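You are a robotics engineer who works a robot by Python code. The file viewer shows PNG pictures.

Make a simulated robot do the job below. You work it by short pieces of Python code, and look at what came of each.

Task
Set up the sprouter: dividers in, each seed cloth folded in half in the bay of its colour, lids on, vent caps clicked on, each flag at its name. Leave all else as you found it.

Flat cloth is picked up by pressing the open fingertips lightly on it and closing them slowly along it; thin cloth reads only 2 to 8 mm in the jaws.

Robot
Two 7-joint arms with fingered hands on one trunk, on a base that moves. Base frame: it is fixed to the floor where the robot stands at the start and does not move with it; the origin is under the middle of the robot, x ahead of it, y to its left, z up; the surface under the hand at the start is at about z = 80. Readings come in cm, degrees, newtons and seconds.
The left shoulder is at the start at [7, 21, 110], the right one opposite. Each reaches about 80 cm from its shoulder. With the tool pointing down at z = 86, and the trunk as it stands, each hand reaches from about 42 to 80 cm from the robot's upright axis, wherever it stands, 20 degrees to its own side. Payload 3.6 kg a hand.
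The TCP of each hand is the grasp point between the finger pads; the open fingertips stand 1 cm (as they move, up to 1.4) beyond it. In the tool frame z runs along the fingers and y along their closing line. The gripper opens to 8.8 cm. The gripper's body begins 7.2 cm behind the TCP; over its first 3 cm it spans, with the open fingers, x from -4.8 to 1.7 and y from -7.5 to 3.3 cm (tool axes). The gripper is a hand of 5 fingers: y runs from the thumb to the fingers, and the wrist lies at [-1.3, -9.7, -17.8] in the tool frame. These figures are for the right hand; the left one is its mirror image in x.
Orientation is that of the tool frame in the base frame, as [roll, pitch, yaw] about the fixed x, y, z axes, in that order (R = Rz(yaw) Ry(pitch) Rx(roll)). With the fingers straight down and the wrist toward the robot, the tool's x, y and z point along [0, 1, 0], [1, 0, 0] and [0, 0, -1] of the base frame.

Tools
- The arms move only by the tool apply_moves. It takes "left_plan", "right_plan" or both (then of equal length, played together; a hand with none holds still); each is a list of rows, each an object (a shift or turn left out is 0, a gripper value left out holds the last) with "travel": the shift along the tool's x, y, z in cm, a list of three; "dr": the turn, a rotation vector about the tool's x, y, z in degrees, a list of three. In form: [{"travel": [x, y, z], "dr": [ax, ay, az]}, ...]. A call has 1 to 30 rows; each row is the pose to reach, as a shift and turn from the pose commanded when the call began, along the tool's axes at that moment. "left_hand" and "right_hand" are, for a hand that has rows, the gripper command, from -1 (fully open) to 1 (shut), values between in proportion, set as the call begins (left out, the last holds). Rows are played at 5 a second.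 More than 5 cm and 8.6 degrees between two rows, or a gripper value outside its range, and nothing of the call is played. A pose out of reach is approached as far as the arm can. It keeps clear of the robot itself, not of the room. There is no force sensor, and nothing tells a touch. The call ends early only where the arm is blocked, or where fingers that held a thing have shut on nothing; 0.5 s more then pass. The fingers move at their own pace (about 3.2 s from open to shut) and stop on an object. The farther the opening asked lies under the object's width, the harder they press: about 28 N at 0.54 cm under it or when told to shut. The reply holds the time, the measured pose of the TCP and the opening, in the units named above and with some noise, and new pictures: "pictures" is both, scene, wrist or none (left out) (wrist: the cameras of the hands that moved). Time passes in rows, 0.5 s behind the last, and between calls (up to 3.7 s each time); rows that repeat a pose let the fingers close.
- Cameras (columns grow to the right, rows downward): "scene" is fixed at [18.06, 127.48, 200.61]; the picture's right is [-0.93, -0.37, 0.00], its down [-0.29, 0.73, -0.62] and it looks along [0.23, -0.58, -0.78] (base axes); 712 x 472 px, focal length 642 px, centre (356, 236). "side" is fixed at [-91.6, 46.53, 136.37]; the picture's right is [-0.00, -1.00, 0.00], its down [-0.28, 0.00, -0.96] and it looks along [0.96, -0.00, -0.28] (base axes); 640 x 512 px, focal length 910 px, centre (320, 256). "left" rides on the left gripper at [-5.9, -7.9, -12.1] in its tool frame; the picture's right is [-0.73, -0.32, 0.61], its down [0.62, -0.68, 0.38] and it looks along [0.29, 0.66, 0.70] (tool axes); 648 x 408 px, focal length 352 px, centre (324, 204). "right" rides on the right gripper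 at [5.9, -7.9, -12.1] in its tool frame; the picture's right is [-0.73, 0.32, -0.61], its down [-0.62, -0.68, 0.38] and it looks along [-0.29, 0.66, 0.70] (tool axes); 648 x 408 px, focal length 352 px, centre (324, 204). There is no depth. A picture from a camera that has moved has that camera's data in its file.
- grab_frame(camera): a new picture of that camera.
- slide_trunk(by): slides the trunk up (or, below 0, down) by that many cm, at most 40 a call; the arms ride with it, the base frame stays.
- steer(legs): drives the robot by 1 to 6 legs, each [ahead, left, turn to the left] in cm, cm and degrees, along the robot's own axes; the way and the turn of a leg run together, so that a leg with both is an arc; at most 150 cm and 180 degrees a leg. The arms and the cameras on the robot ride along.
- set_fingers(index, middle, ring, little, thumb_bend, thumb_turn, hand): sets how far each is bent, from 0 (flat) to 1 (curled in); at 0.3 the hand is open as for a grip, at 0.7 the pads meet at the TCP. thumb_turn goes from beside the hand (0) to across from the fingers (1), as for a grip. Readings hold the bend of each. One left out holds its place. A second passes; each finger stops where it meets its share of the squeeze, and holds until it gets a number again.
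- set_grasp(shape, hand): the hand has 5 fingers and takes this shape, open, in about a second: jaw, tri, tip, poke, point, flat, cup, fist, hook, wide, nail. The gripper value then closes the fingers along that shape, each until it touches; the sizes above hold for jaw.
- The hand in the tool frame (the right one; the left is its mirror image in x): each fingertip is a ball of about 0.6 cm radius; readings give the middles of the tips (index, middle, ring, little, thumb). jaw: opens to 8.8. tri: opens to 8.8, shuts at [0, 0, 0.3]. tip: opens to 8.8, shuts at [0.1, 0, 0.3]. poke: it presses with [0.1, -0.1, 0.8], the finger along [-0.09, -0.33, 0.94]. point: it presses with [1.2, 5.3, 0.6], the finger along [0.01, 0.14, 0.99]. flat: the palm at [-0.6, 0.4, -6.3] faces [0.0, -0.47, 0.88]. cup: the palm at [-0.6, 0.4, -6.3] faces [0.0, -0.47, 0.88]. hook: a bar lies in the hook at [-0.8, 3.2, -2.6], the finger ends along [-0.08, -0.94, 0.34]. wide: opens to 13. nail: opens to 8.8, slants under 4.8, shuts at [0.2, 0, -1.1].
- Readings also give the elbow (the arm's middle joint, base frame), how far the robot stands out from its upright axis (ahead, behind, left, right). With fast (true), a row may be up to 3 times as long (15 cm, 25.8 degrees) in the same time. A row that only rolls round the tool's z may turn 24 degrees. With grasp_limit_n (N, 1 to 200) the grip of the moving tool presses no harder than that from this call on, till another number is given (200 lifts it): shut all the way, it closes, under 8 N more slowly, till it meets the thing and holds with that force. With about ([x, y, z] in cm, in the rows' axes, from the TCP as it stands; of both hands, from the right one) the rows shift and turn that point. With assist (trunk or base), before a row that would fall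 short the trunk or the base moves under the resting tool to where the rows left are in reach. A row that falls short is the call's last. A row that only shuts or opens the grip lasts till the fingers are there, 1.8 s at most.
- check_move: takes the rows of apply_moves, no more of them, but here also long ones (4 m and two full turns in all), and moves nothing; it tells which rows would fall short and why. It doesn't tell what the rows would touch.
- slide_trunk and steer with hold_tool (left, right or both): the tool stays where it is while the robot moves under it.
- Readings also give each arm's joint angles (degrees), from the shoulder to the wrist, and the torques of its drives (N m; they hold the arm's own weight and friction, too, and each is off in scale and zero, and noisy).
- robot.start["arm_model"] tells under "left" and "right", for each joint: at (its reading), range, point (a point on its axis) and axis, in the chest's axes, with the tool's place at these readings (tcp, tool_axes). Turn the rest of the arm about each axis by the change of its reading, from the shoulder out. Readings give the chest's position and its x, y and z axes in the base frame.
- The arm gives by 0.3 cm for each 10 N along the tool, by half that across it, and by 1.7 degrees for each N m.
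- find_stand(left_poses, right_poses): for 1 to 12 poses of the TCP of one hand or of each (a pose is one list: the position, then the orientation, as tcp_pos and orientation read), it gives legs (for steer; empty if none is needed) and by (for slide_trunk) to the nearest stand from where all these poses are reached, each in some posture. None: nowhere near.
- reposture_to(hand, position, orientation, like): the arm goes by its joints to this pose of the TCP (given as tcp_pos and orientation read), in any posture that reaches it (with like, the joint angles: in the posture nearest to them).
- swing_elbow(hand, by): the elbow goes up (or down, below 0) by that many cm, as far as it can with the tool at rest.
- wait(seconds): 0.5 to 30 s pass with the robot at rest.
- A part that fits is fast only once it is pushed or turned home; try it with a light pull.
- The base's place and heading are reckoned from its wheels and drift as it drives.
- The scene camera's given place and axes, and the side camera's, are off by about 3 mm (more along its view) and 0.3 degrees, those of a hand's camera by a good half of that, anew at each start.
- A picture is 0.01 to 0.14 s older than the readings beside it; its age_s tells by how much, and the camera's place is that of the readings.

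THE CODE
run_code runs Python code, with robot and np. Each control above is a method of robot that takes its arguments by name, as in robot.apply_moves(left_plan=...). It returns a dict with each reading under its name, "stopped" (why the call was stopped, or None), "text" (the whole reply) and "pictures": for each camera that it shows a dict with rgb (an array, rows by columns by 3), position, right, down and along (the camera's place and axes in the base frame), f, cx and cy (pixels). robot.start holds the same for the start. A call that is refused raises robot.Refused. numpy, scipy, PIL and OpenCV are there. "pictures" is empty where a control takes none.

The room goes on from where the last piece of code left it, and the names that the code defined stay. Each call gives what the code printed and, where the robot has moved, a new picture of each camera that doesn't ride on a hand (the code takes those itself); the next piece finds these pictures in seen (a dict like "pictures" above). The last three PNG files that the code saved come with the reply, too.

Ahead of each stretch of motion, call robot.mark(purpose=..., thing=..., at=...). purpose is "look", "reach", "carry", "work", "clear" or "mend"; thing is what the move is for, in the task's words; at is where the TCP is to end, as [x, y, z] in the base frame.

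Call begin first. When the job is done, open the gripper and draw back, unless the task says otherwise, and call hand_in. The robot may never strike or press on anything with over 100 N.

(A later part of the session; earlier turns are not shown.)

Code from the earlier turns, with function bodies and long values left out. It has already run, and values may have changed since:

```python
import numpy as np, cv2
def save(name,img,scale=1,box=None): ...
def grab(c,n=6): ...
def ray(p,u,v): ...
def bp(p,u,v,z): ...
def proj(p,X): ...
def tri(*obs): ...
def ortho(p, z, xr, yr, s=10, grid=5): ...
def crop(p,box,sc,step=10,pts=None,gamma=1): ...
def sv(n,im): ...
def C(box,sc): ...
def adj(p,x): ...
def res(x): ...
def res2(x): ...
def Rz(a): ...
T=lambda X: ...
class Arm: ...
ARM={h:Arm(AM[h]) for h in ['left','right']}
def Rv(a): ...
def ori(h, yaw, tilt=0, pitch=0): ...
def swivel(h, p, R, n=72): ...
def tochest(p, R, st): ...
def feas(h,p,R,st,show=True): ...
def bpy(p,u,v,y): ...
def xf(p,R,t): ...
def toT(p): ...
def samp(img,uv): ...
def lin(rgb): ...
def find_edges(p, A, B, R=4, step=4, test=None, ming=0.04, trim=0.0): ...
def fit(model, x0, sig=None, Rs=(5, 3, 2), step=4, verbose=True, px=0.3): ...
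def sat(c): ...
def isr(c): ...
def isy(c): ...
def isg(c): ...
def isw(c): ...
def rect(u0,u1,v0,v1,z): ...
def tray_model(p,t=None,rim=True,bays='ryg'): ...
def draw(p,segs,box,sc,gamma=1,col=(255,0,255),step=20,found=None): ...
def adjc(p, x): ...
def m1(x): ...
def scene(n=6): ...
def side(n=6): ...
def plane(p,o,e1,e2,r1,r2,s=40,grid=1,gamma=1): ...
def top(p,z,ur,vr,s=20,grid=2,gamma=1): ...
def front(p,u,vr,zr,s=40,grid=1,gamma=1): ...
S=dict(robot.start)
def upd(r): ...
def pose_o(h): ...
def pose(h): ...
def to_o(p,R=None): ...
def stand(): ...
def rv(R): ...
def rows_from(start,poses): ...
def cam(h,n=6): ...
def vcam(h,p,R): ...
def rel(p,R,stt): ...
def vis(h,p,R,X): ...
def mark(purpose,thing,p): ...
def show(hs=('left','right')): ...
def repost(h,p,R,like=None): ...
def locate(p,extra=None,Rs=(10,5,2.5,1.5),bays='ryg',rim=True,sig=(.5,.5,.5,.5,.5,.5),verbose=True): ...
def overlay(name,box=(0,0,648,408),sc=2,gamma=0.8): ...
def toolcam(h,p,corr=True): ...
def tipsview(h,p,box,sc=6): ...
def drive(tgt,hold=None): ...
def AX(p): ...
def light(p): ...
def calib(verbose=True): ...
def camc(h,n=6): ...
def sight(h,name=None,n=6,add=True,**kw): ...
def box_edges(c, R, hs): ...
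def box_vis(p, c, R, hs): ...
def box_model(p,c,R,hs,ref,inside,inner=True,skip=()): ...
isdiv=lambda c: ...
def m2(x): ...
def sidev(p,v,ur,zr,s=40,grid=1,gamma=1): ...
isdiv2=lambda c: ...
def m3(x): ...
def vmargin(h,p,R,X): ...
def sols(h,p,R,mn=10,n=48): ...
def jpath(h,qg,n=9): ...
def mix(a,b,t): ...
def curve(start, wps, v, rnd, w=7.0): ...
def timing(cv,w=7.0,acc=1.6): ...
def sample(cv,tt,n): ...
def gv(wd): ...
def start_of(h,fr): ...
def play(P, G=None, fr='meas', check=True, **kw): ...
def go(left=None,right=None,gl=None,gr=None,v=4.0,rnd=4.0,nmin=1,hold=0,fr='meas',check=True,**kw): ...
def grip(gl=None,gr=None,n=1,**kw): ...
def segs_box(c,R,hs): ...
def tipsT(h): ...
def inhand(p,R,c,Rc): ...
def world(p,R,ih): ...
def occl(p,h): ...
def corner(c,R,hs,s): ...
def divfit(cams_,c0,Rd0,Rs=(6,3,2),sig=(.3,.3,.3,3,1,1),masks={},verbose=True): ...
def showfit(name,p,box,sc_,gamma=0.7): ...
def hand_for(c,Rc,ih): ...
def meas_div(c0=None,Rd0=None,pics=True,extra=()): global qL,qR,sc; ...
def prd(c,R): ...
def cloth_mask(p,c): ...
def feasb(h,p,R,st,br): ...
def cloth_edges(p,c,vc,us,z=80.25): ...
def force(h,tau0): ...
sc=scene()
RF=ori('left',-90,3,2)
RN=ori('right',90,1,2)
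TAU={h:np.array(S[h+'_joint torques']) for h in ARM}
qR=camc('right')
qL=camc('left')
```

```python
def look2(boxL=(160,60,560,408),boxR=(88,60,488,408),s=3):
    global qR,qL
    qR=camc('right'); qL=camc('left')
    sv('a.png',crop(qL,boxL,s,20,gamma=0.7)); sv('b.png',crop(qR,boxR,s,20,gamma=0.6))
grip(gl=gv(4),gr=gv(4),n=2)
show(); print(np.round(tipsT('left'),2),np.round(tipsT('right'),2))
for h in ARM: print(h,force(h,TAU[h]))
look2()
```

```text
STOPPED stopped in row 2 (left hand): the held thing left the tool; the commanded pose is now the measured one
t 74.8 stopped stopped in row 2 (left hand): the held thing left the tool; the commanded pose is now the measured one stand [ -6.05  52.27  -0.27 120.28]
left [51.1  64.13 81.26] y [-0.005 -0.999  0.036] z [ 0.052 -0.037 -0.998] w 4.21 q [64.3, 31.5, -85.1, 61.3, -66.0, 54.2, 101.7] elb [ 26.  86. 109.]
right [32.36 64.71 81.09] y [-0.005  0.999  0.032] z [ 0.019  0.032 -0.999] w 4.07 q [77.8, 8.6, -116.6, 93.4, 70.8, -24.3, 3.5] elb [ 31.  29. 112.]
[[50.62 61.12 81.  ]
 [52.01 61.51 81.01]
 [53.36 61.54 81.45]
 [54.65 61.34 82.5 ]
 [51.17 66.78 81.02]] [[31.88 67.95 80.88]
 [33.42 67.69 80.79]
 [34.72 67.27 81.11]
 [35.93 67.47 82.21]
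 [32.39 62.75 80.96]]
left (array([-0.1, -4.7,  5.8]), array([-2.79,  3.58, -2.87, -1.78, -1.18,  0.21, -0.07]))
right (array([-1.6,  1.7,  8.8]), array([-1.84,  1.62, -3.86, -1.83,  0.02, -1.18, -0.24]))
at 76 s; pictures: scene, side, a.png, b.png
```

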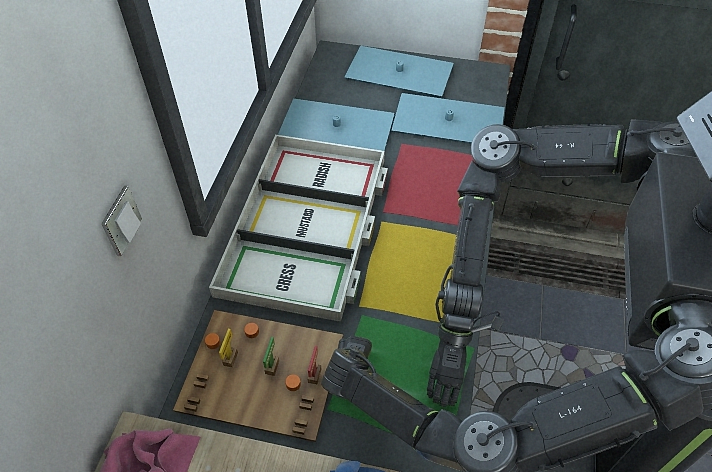

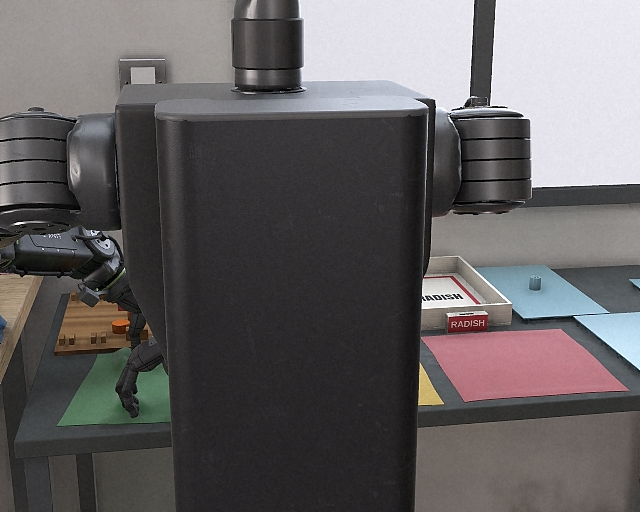

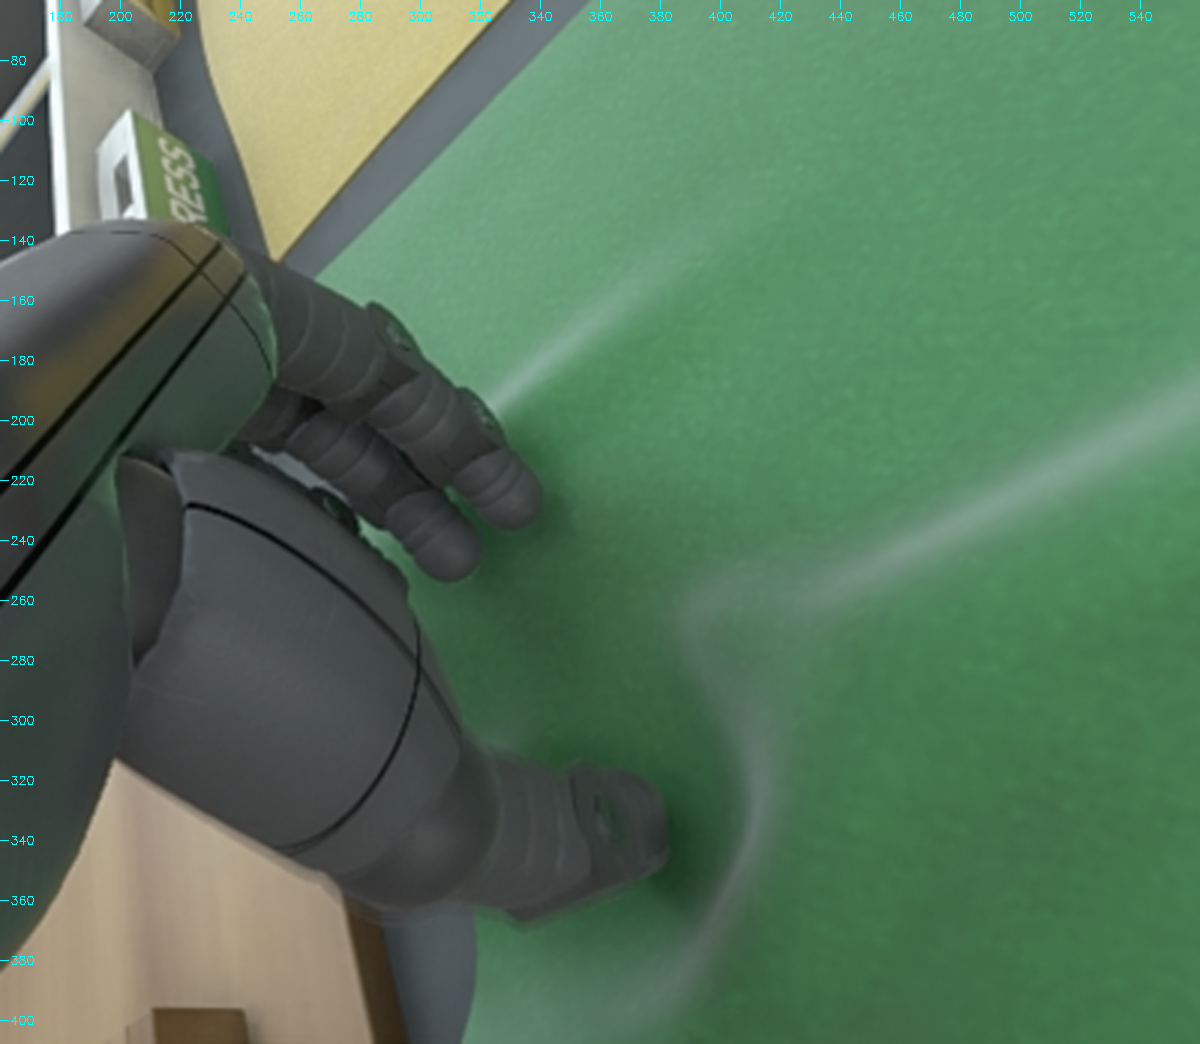

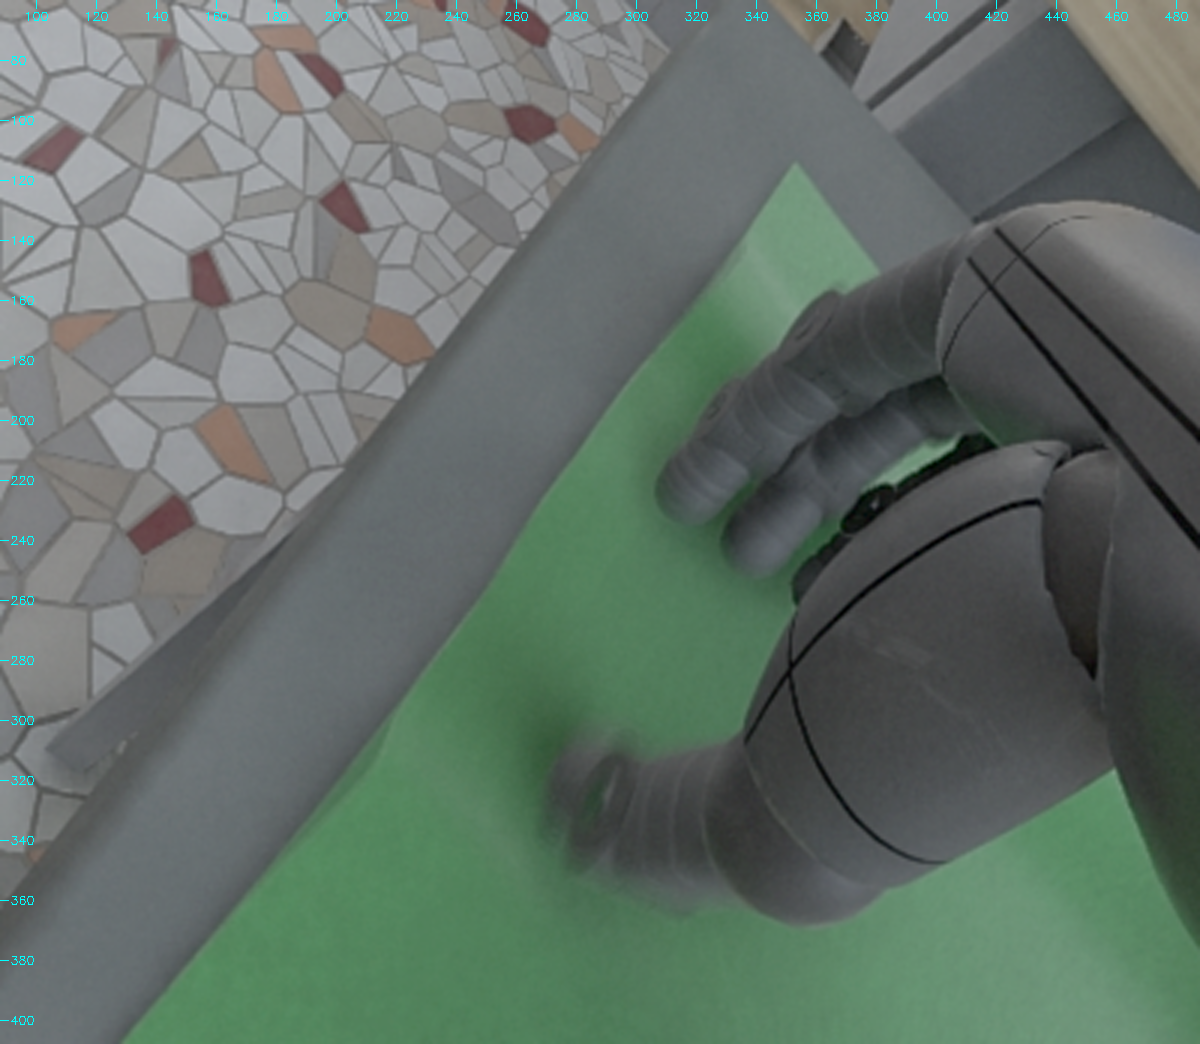

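```python
sc=scene(3); sd=side(3)
qR=camc('right',1); qL=camc('left',1)
sv('a.png',np.hstack([crop(qL,(0,0,648,408),1.3,40,gamma=0.7),crop(qR,(0,0,648,408),1.3,40,gamma=0.6)]))
sv('b.png',top(sc,80.25,(26,60),(46,84),28,2,0.7)); sv('c.png',crop(sd,(40,300,200,450),7))
```

```text
at 76 s; pictures: a.png, b.png, c.png
```

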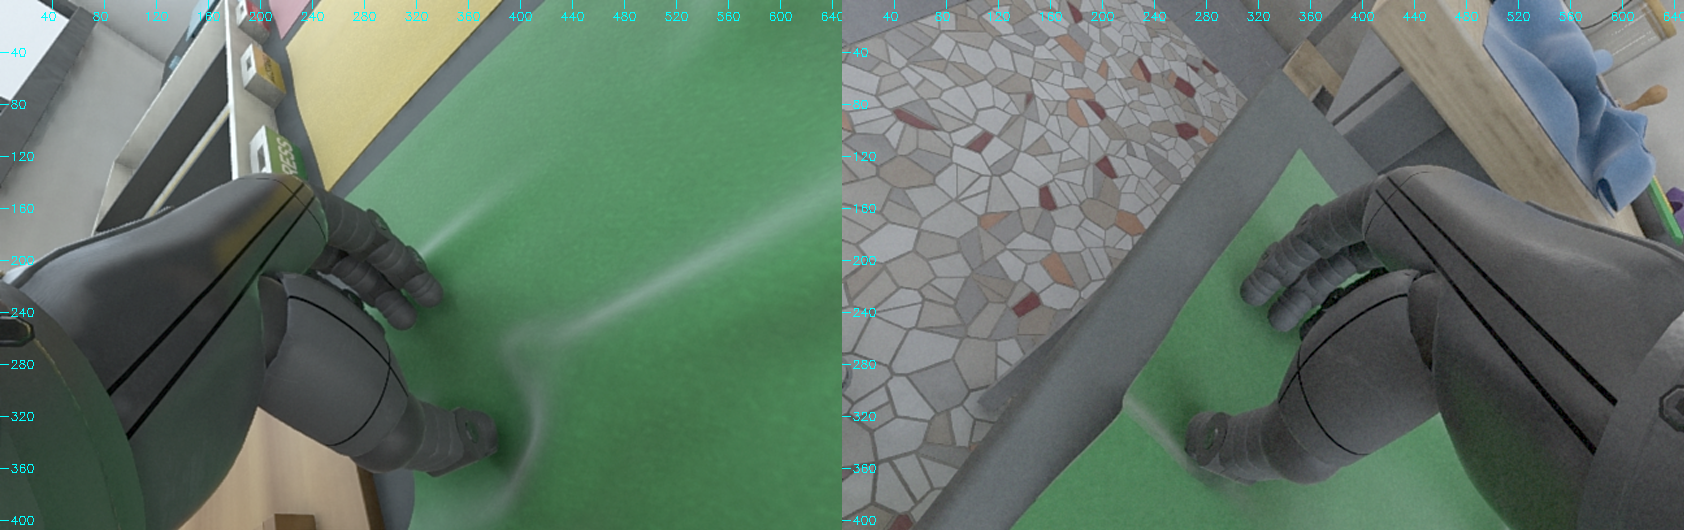

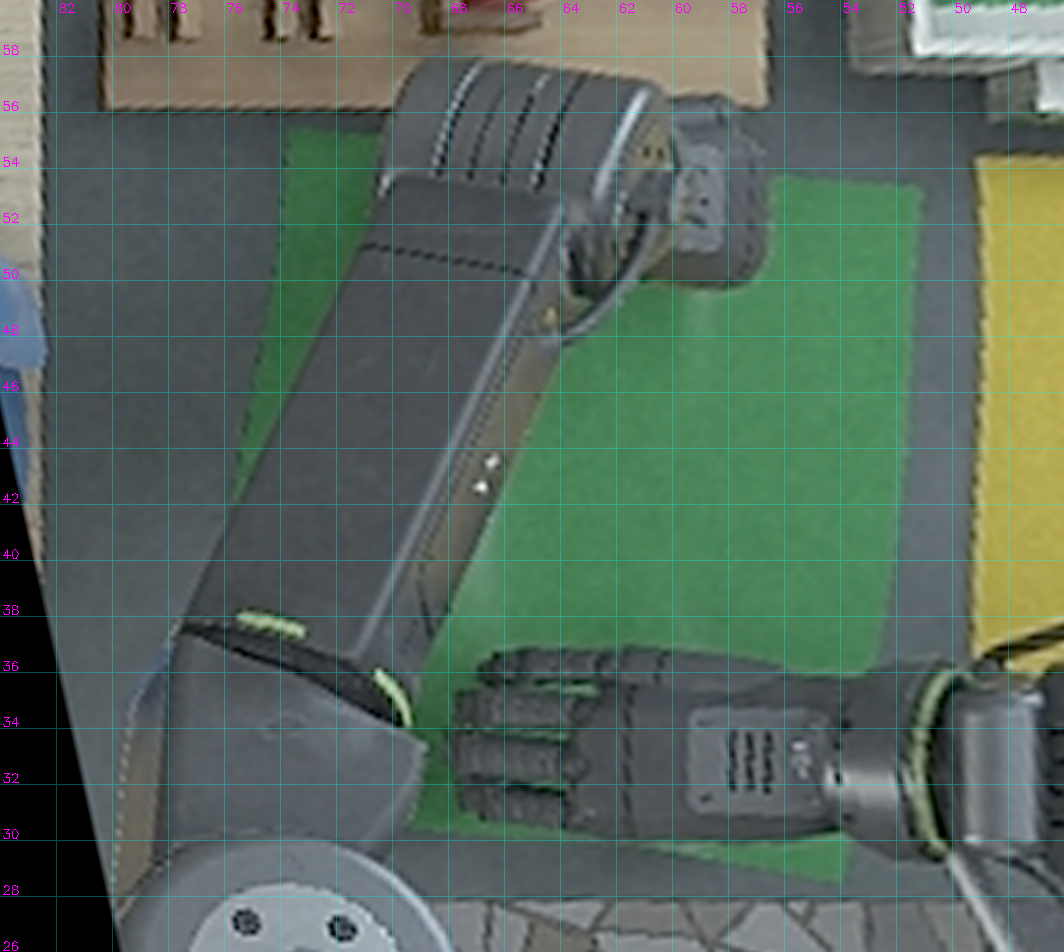

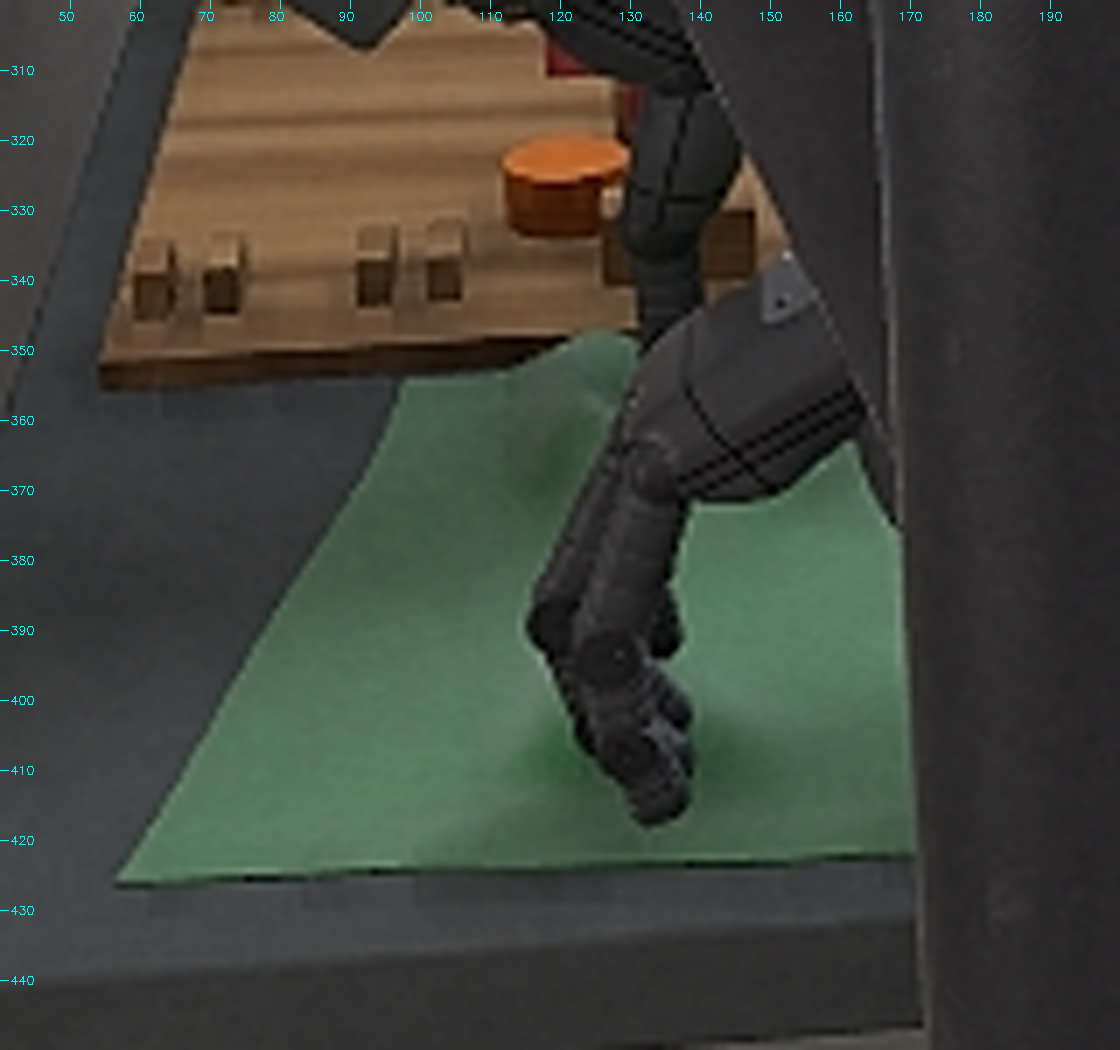

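```python
RF=ori('left',-90,3,1.0); RN=ori('right',90,1,0.8)
go(left=[((51.1,64.15,81.02),RF)],right=[((32.36,64.75,80.92),RN)],v=0.3,nmin=2)
show(); print(np.round(tipsT('left'),2),np.round(tipsT('right'),2))
for h in ARM: print(h,force(h,TAU[h]))
grip(gl=gv(3.2),gr=gv(3.2),n=2)
show(); print(np.round(tipsT('left'),2),np.round(tipsT('right'),2))
for h in ARM: print(h,force(h,TAU[h]))
def look3():
    global qR,qL,sc,sd
    qR=camc('right',1); qL=camc('left',1); sc=scene(2); sd=side(2)
    sv('a.png',np.hstack([crop(qL,(100,0,648,408),1.6,40,gamma=0.7),crop(qR,(0,0,548,408),1.6,40,gamma=0.6)]))
look3(); sv('b.png',np.hstack([top(sc,80.25,(26,60),(46,84),22,2,0.7),crop(sd,(40,300,200,450),5)[:748]]))
```

```text
t 77.1 stopped None stand [ -6.05  52.27  -0.27 120.28]
left [51.17 64.3  81.18] y [ 0.003 -1.     0.012] z [ 0.052 -0.012 -0.999] w 4.14 q [65.0, 31.2, -86.0, 61.3, -67.1, 53.9, 103.2] elb [ 27.  86. 109.]
right [32.31 64.84 81.11] y [0.003 1.    0.012] z [ 0.024  0.012 -1.   ] w 4.25 q [77.9, 7.9, -116.4, 93.2, 69.9, -25.7, 4.9] elb [ 31.  29. 113.]
[[50.63 61.62 80.89]
 [52.06 61.74 80.96]
 [53.45 61.73 81.31]
 [54.74 61.51 82.35]
 [51.15 67.09 80.91]] [[31.83 67.47 80.8 ]
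 [33.29 67.42 80.9 ]
 [34.69 67.39 81.09]
 [35.89 67.59 82.2 ]
 [32.41 62.   80.86]]
left (array([-0.1, -2. ,  9.7]), array([-5.03,  2.14, -3.36, -1.37, -0.99,  0.19, -0.13]))
right (array([ 0.1,  1.8, 15.6]), array([-5.27,  2.46, -6.35, -1.31, -0.06, -1.71, -0.16]))
t 82.5 stopped None stand [ -6.05  52.27  -0.27 120.28]
left [51.2  64.22 81.18] y [ 0.005 -1.     0.017] z [ 0.054 -0.017 -0.998] w 0.83 q [64.8, 31.3, -85.8, 61.2, -66.8, 53.9, 102.9] elb [ 26.  86. 109.]
right [32.36 64.57 81.11] y [0.001 1.    0.011] z [ 0.022  0.011 -1.   ] w 3.96 q [78.0, 8.2, -116.5, 93.5, 70.0, -25.8, 4.8] elb [ 31.  29. 113.]
[[50.74 63.22 80.9 ]
 [52.1  63.29 80.94]
 [53.49 63.82 81.34]
 [54.65 63.65 82.29]
 [51.24 65.28 80.93]] [[31.88 67.09 80.86]
 [33.25 67.17 80.89]
 [34.73 67.12 81.09]
 [35.94 67.33 82.19]
 [32.29 61.9  80.83]]
left (array([ 1.7, -1.6,  9.3]), array([-5.28,  1.28, -3.64, -0.99, -0.92,  0.59, -0.06]))
right (array([-0. , -3.7, 14.2]), array([-4.52, -0.07, -4.19, -0.92,  0.03, -0.65, -0.04]))
at 83 s; pictures: scene, side, a.png, b.png
```

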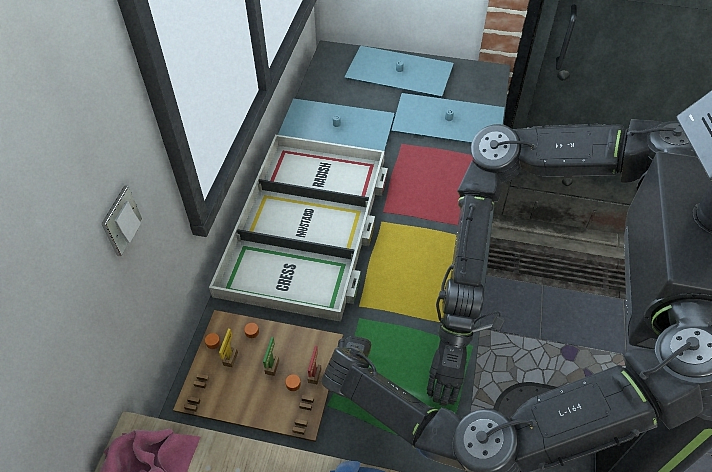

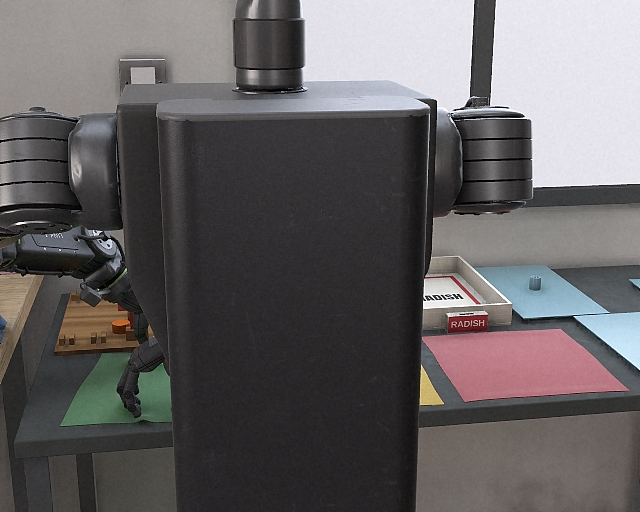

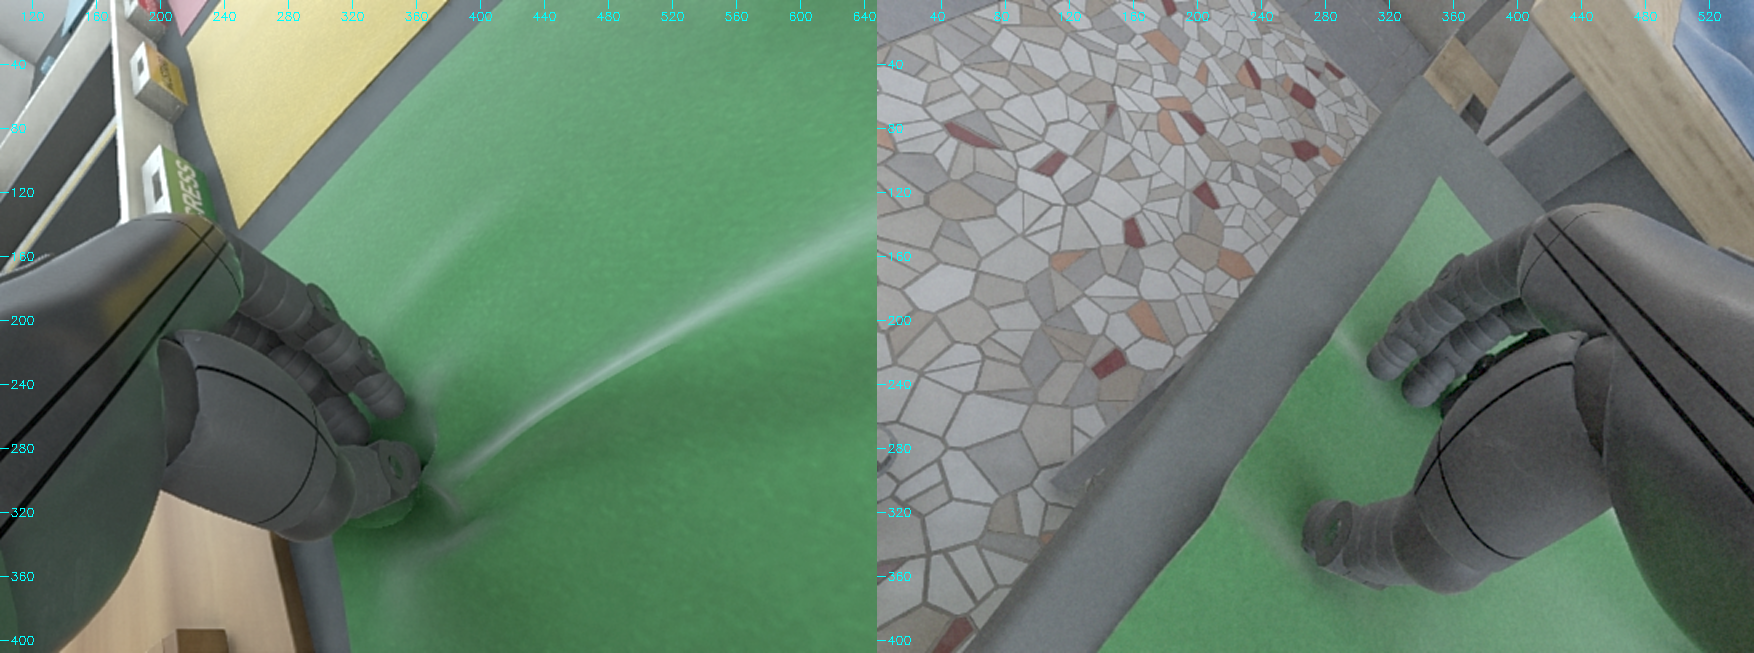

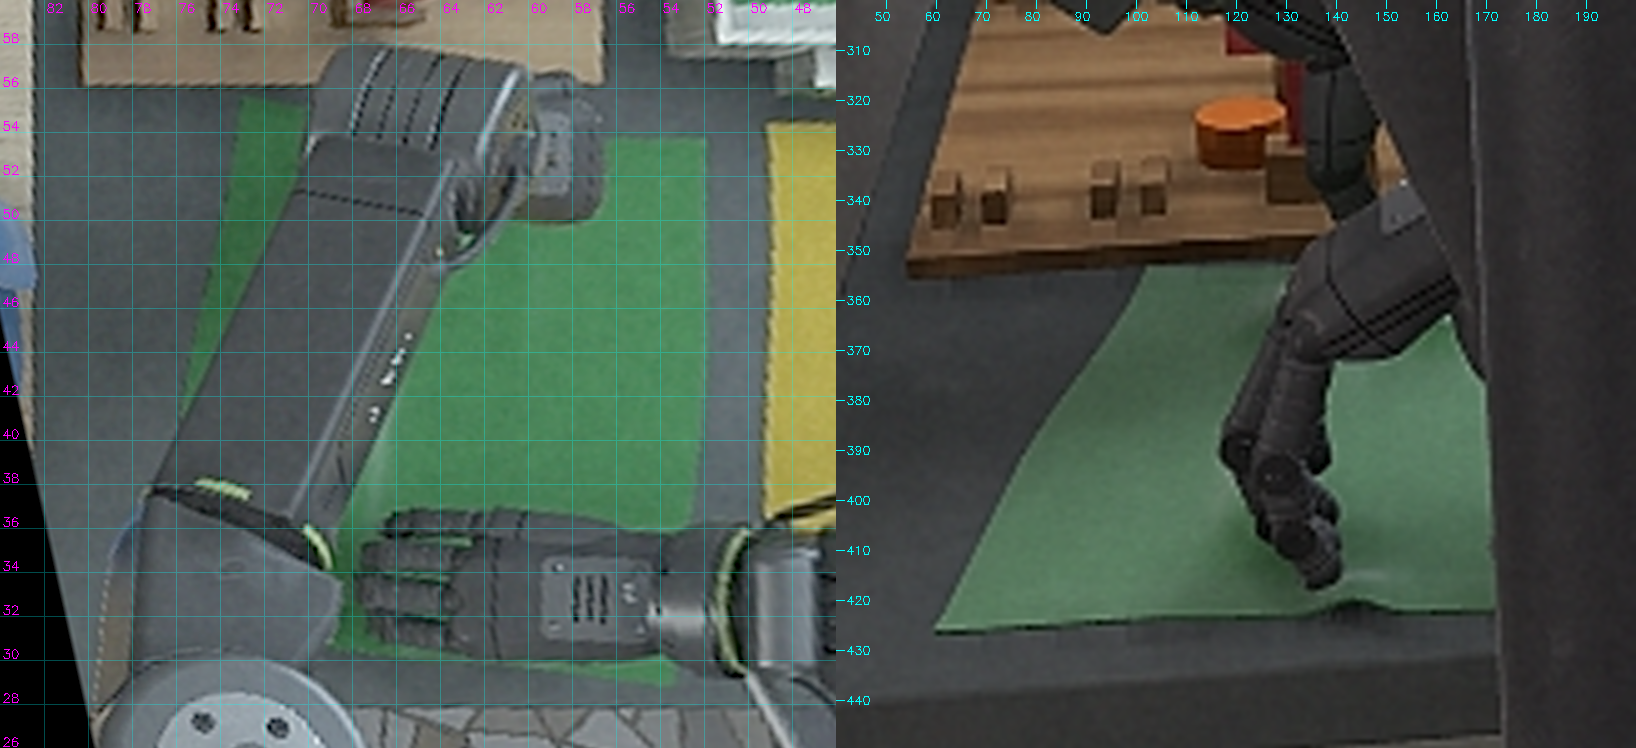

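```python
qL=camc('left',8); qR=camc('right',8); sc=scene(8)
g=qL['rgb'][180:380,260:480].astype(np.float32); g=np.clip((g-20)*2.2,0,255).astype(np.uint8)
sv('a.png',cv2.resize(g,None,fx=6,fy=6,interpolation=cv2.INTER_CUBIC))
sv('b.png',crop(qR,(130,60,430,408),3.5,20,gamma=0.55))
print(robot.grab_frame(camera='left')['pictures']['left']['age_s'])
```

```text
0.042
at 83 s; pictures: a.png, b.png
```

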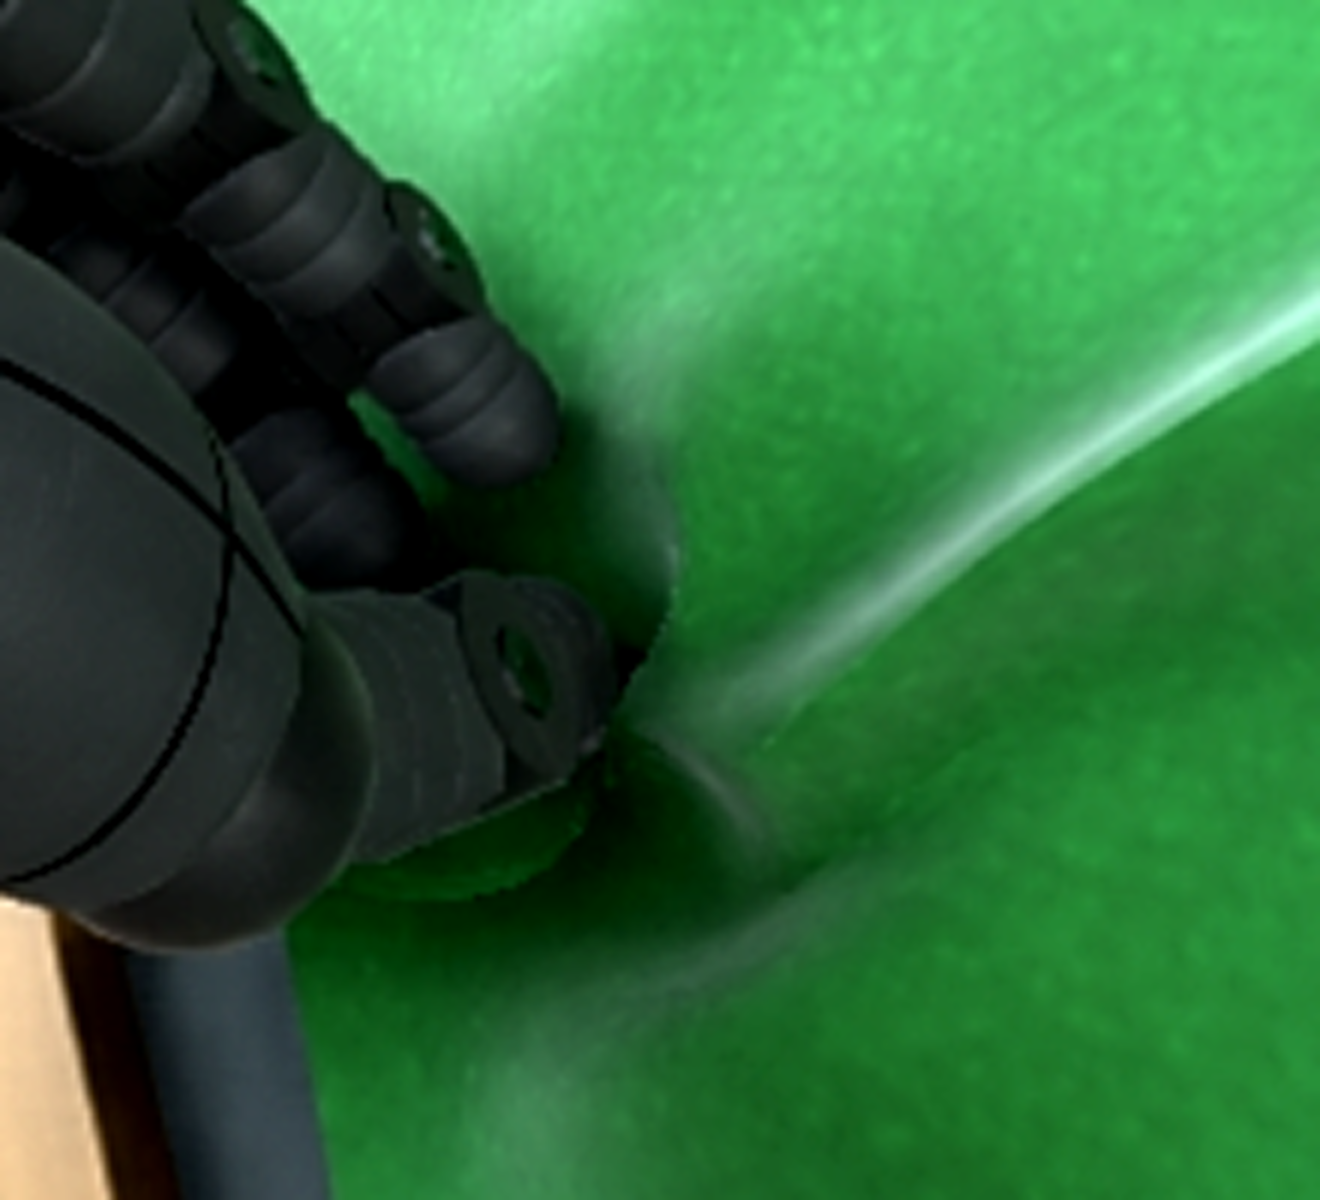

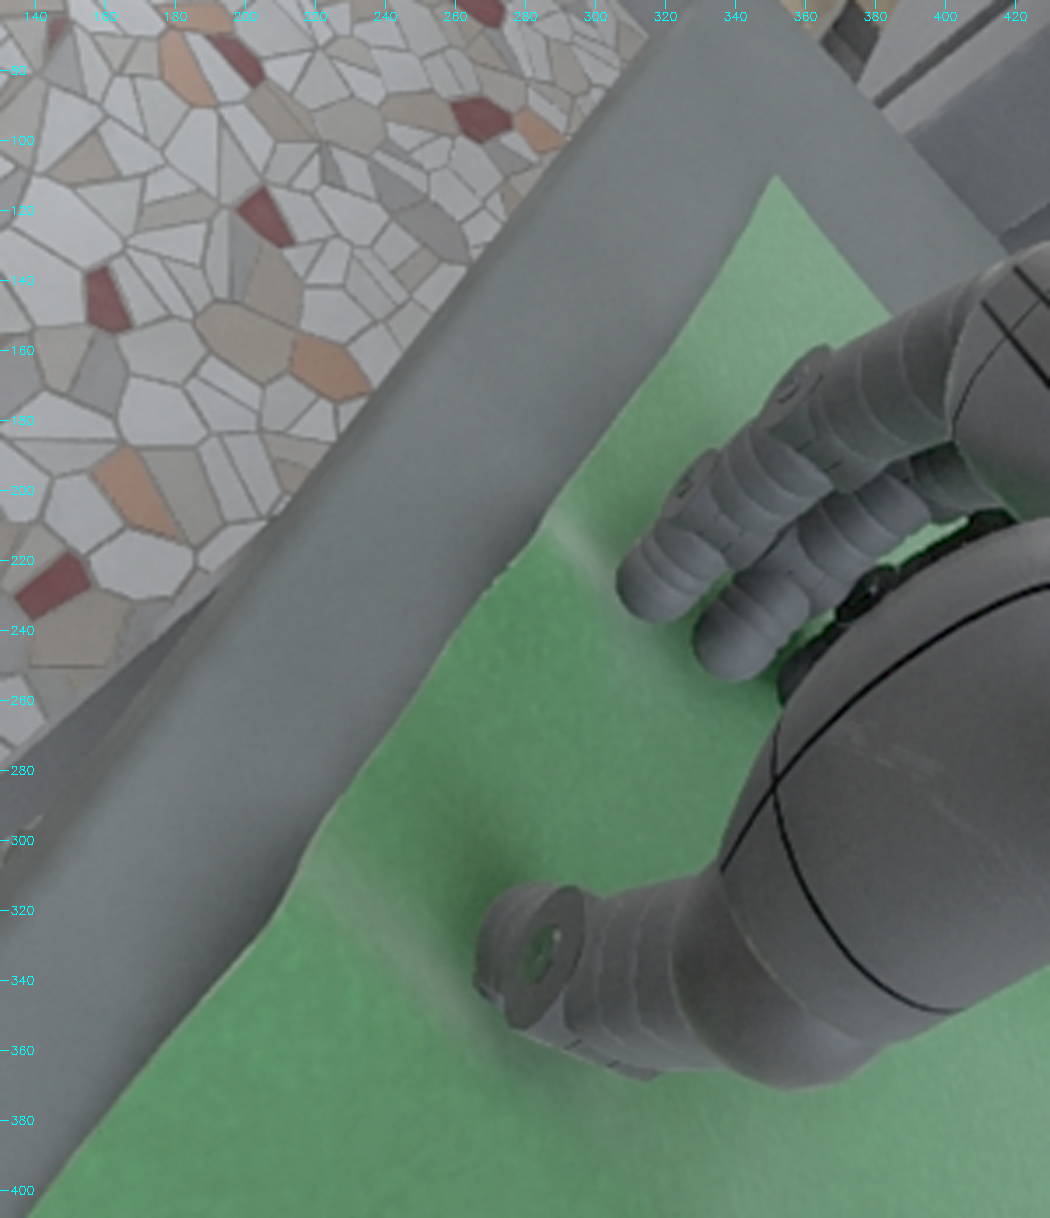

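```python
def relm(dl=None,dr=None,gl=None,gr=None,n=2,hold=0,rl=(0,0,0),rr=(0,0,0),**kw):
    a={}
    for h,d,g,rot in (('left',dl,gl,rl),('right',dr,gr,rr)):
        if d is None and g is None: continue
        d=np.zeros(3) if d is None else np.array(d,float); R=pose(h)[1]
        rows=[{'travel':(R.T@d*(i+1)/n).tolist(),'dr':(np.array(rot,float)*(i+1)/n).tolist()} for i in range(n)]
        a[h+'_plan']=rows+[rows[-1]]*hold
        if g is not None: a[h+'_hand']=g
    r=upd(robot.apply_moves(**a,**kw))
    if r['stopped']: print('STOPPED',r['stopped'])
    return r
def rep():
    print('t',S['clock'])
    for h in ARM: print(h,np.round(pose(h)[0],2),'w',S[h+'_grip_width'],'F',force(h,TAU[h])[0],'tips',np.round(tipsT(h)[[0,1,4]],2).tolist())
relm(dl=(0,0,0.2),dr=(0,0,0.33),gl=1.0,gr=1.0,n=1,hold=8)
rep(); look3(); sv('b.png',np.hstack([top(sc,80.25,(26,60),(46,84),22,2,0.7),crop(sd,(40,300,200,450),5)[:748]]))
```

```text
STOPPED stopped in row 9 (left hand): the held thing left the tool; the commanded pose is now the measured one
t 85.0
left [51.21 64.25 81.2 ] w 0.0 F [ 0.2 -1.3 -0.1] tips [[50.67, 63.54, 80.88], [52.2, 64.32, 80.98], [51.26, 63.4, 81.36]]
right [32.39 64.7  81.15] w 3.96 F [-1.5 -1.1  4.4] tips [[31.92, 67.22, 80.9], [33.29, 67.3, 80.93], [32.25, 61.99, 80.83]]
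at 86 s; pictures: scene, side, a.png, b.png
```

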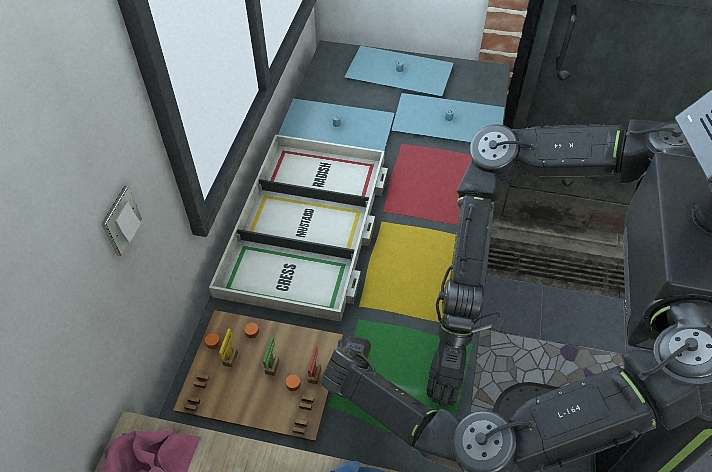

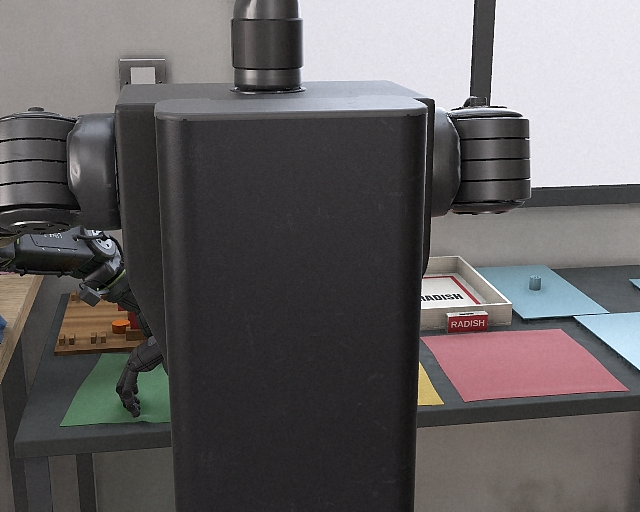

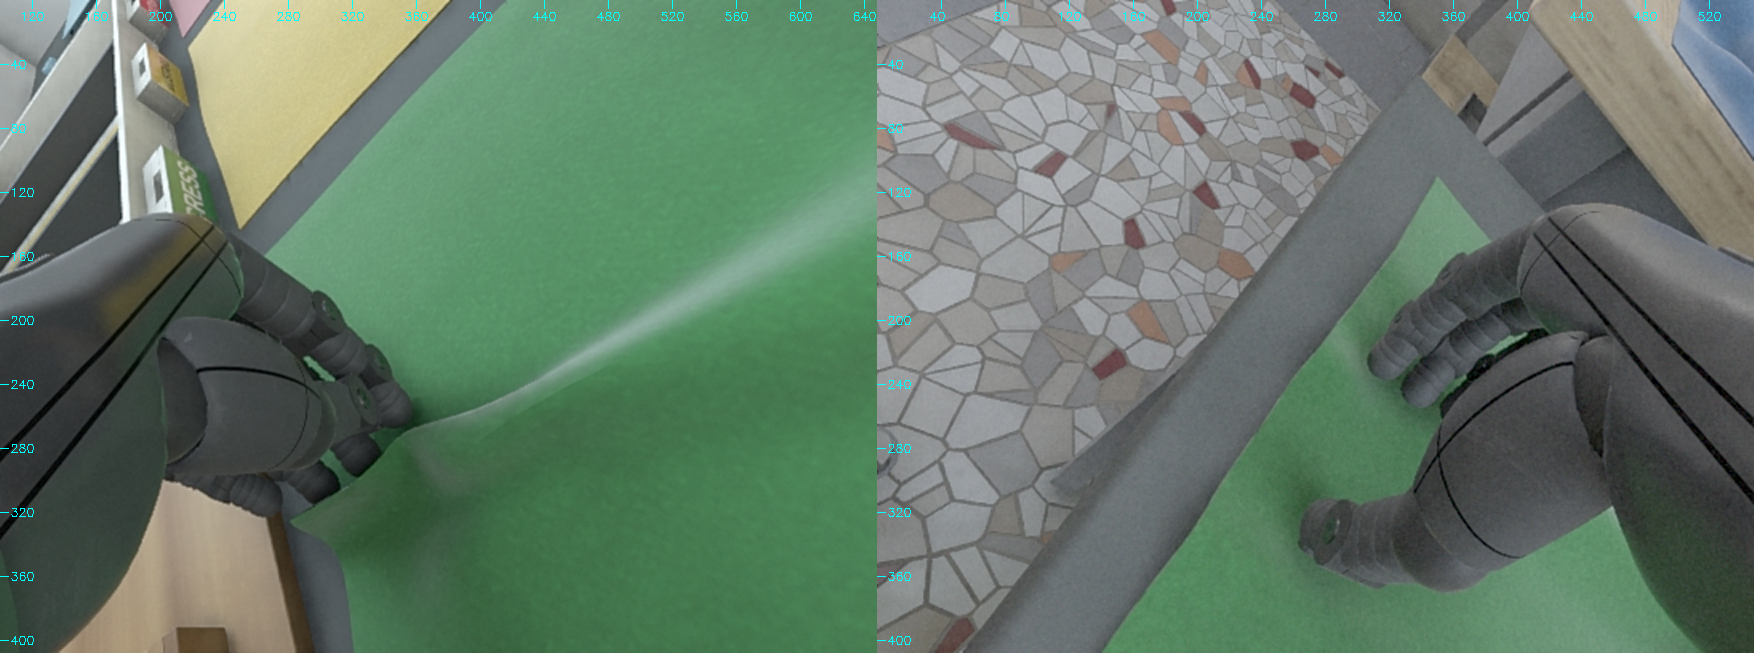

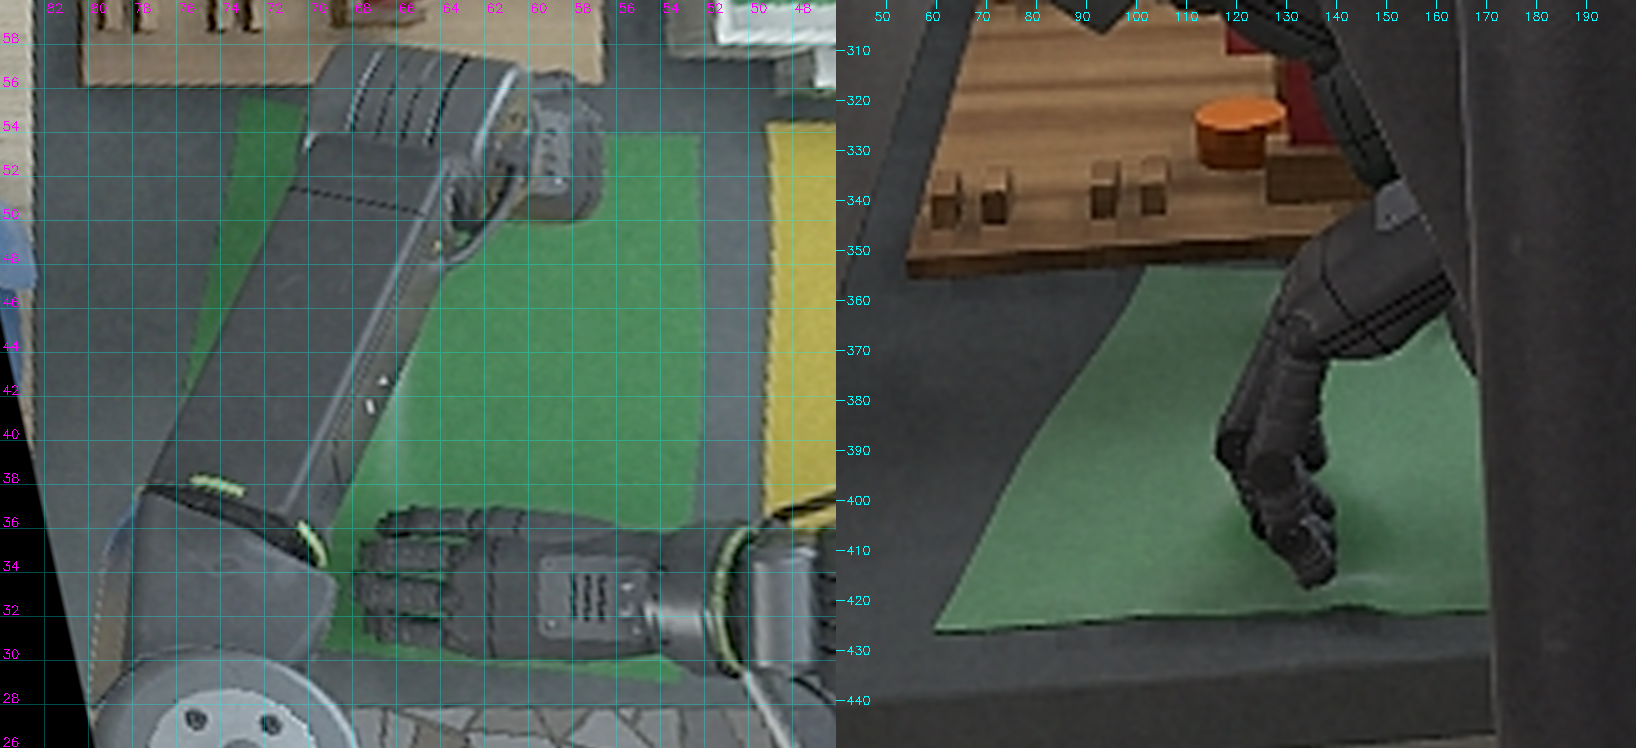

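```python
qL=camc('left',16); qR=camc('right',10); sc=scene(10); sd=side(10)
g=qL['rgb'][120:408,250:648].astype(np.float32); g=np.clip((g-20)*2.0,0,255).astype(np.uint8)
sv('a.png',cv2.resize(g,None,fx=4,fy=4,interpolation=cv2.INTER_CUBIC))
im=top(qL,80.25,(38,58),(54,72),55,1,0.8); sv('b.png',im)
gg=qL['rgb'][...,1].astype(np.float32); hp=cv2.GaussianBlur(gg,(0,0),2.5)-cv2.GaussianBlur(gg,(0,0),7)
sv('c.png',cv2.resize(np.clip(128+25*hp,0,255).astype(np.uint8),None,fx=2.2,fy=2.2))
```

```text
at 92 s; pictures: a.png, b.png, c.png
```

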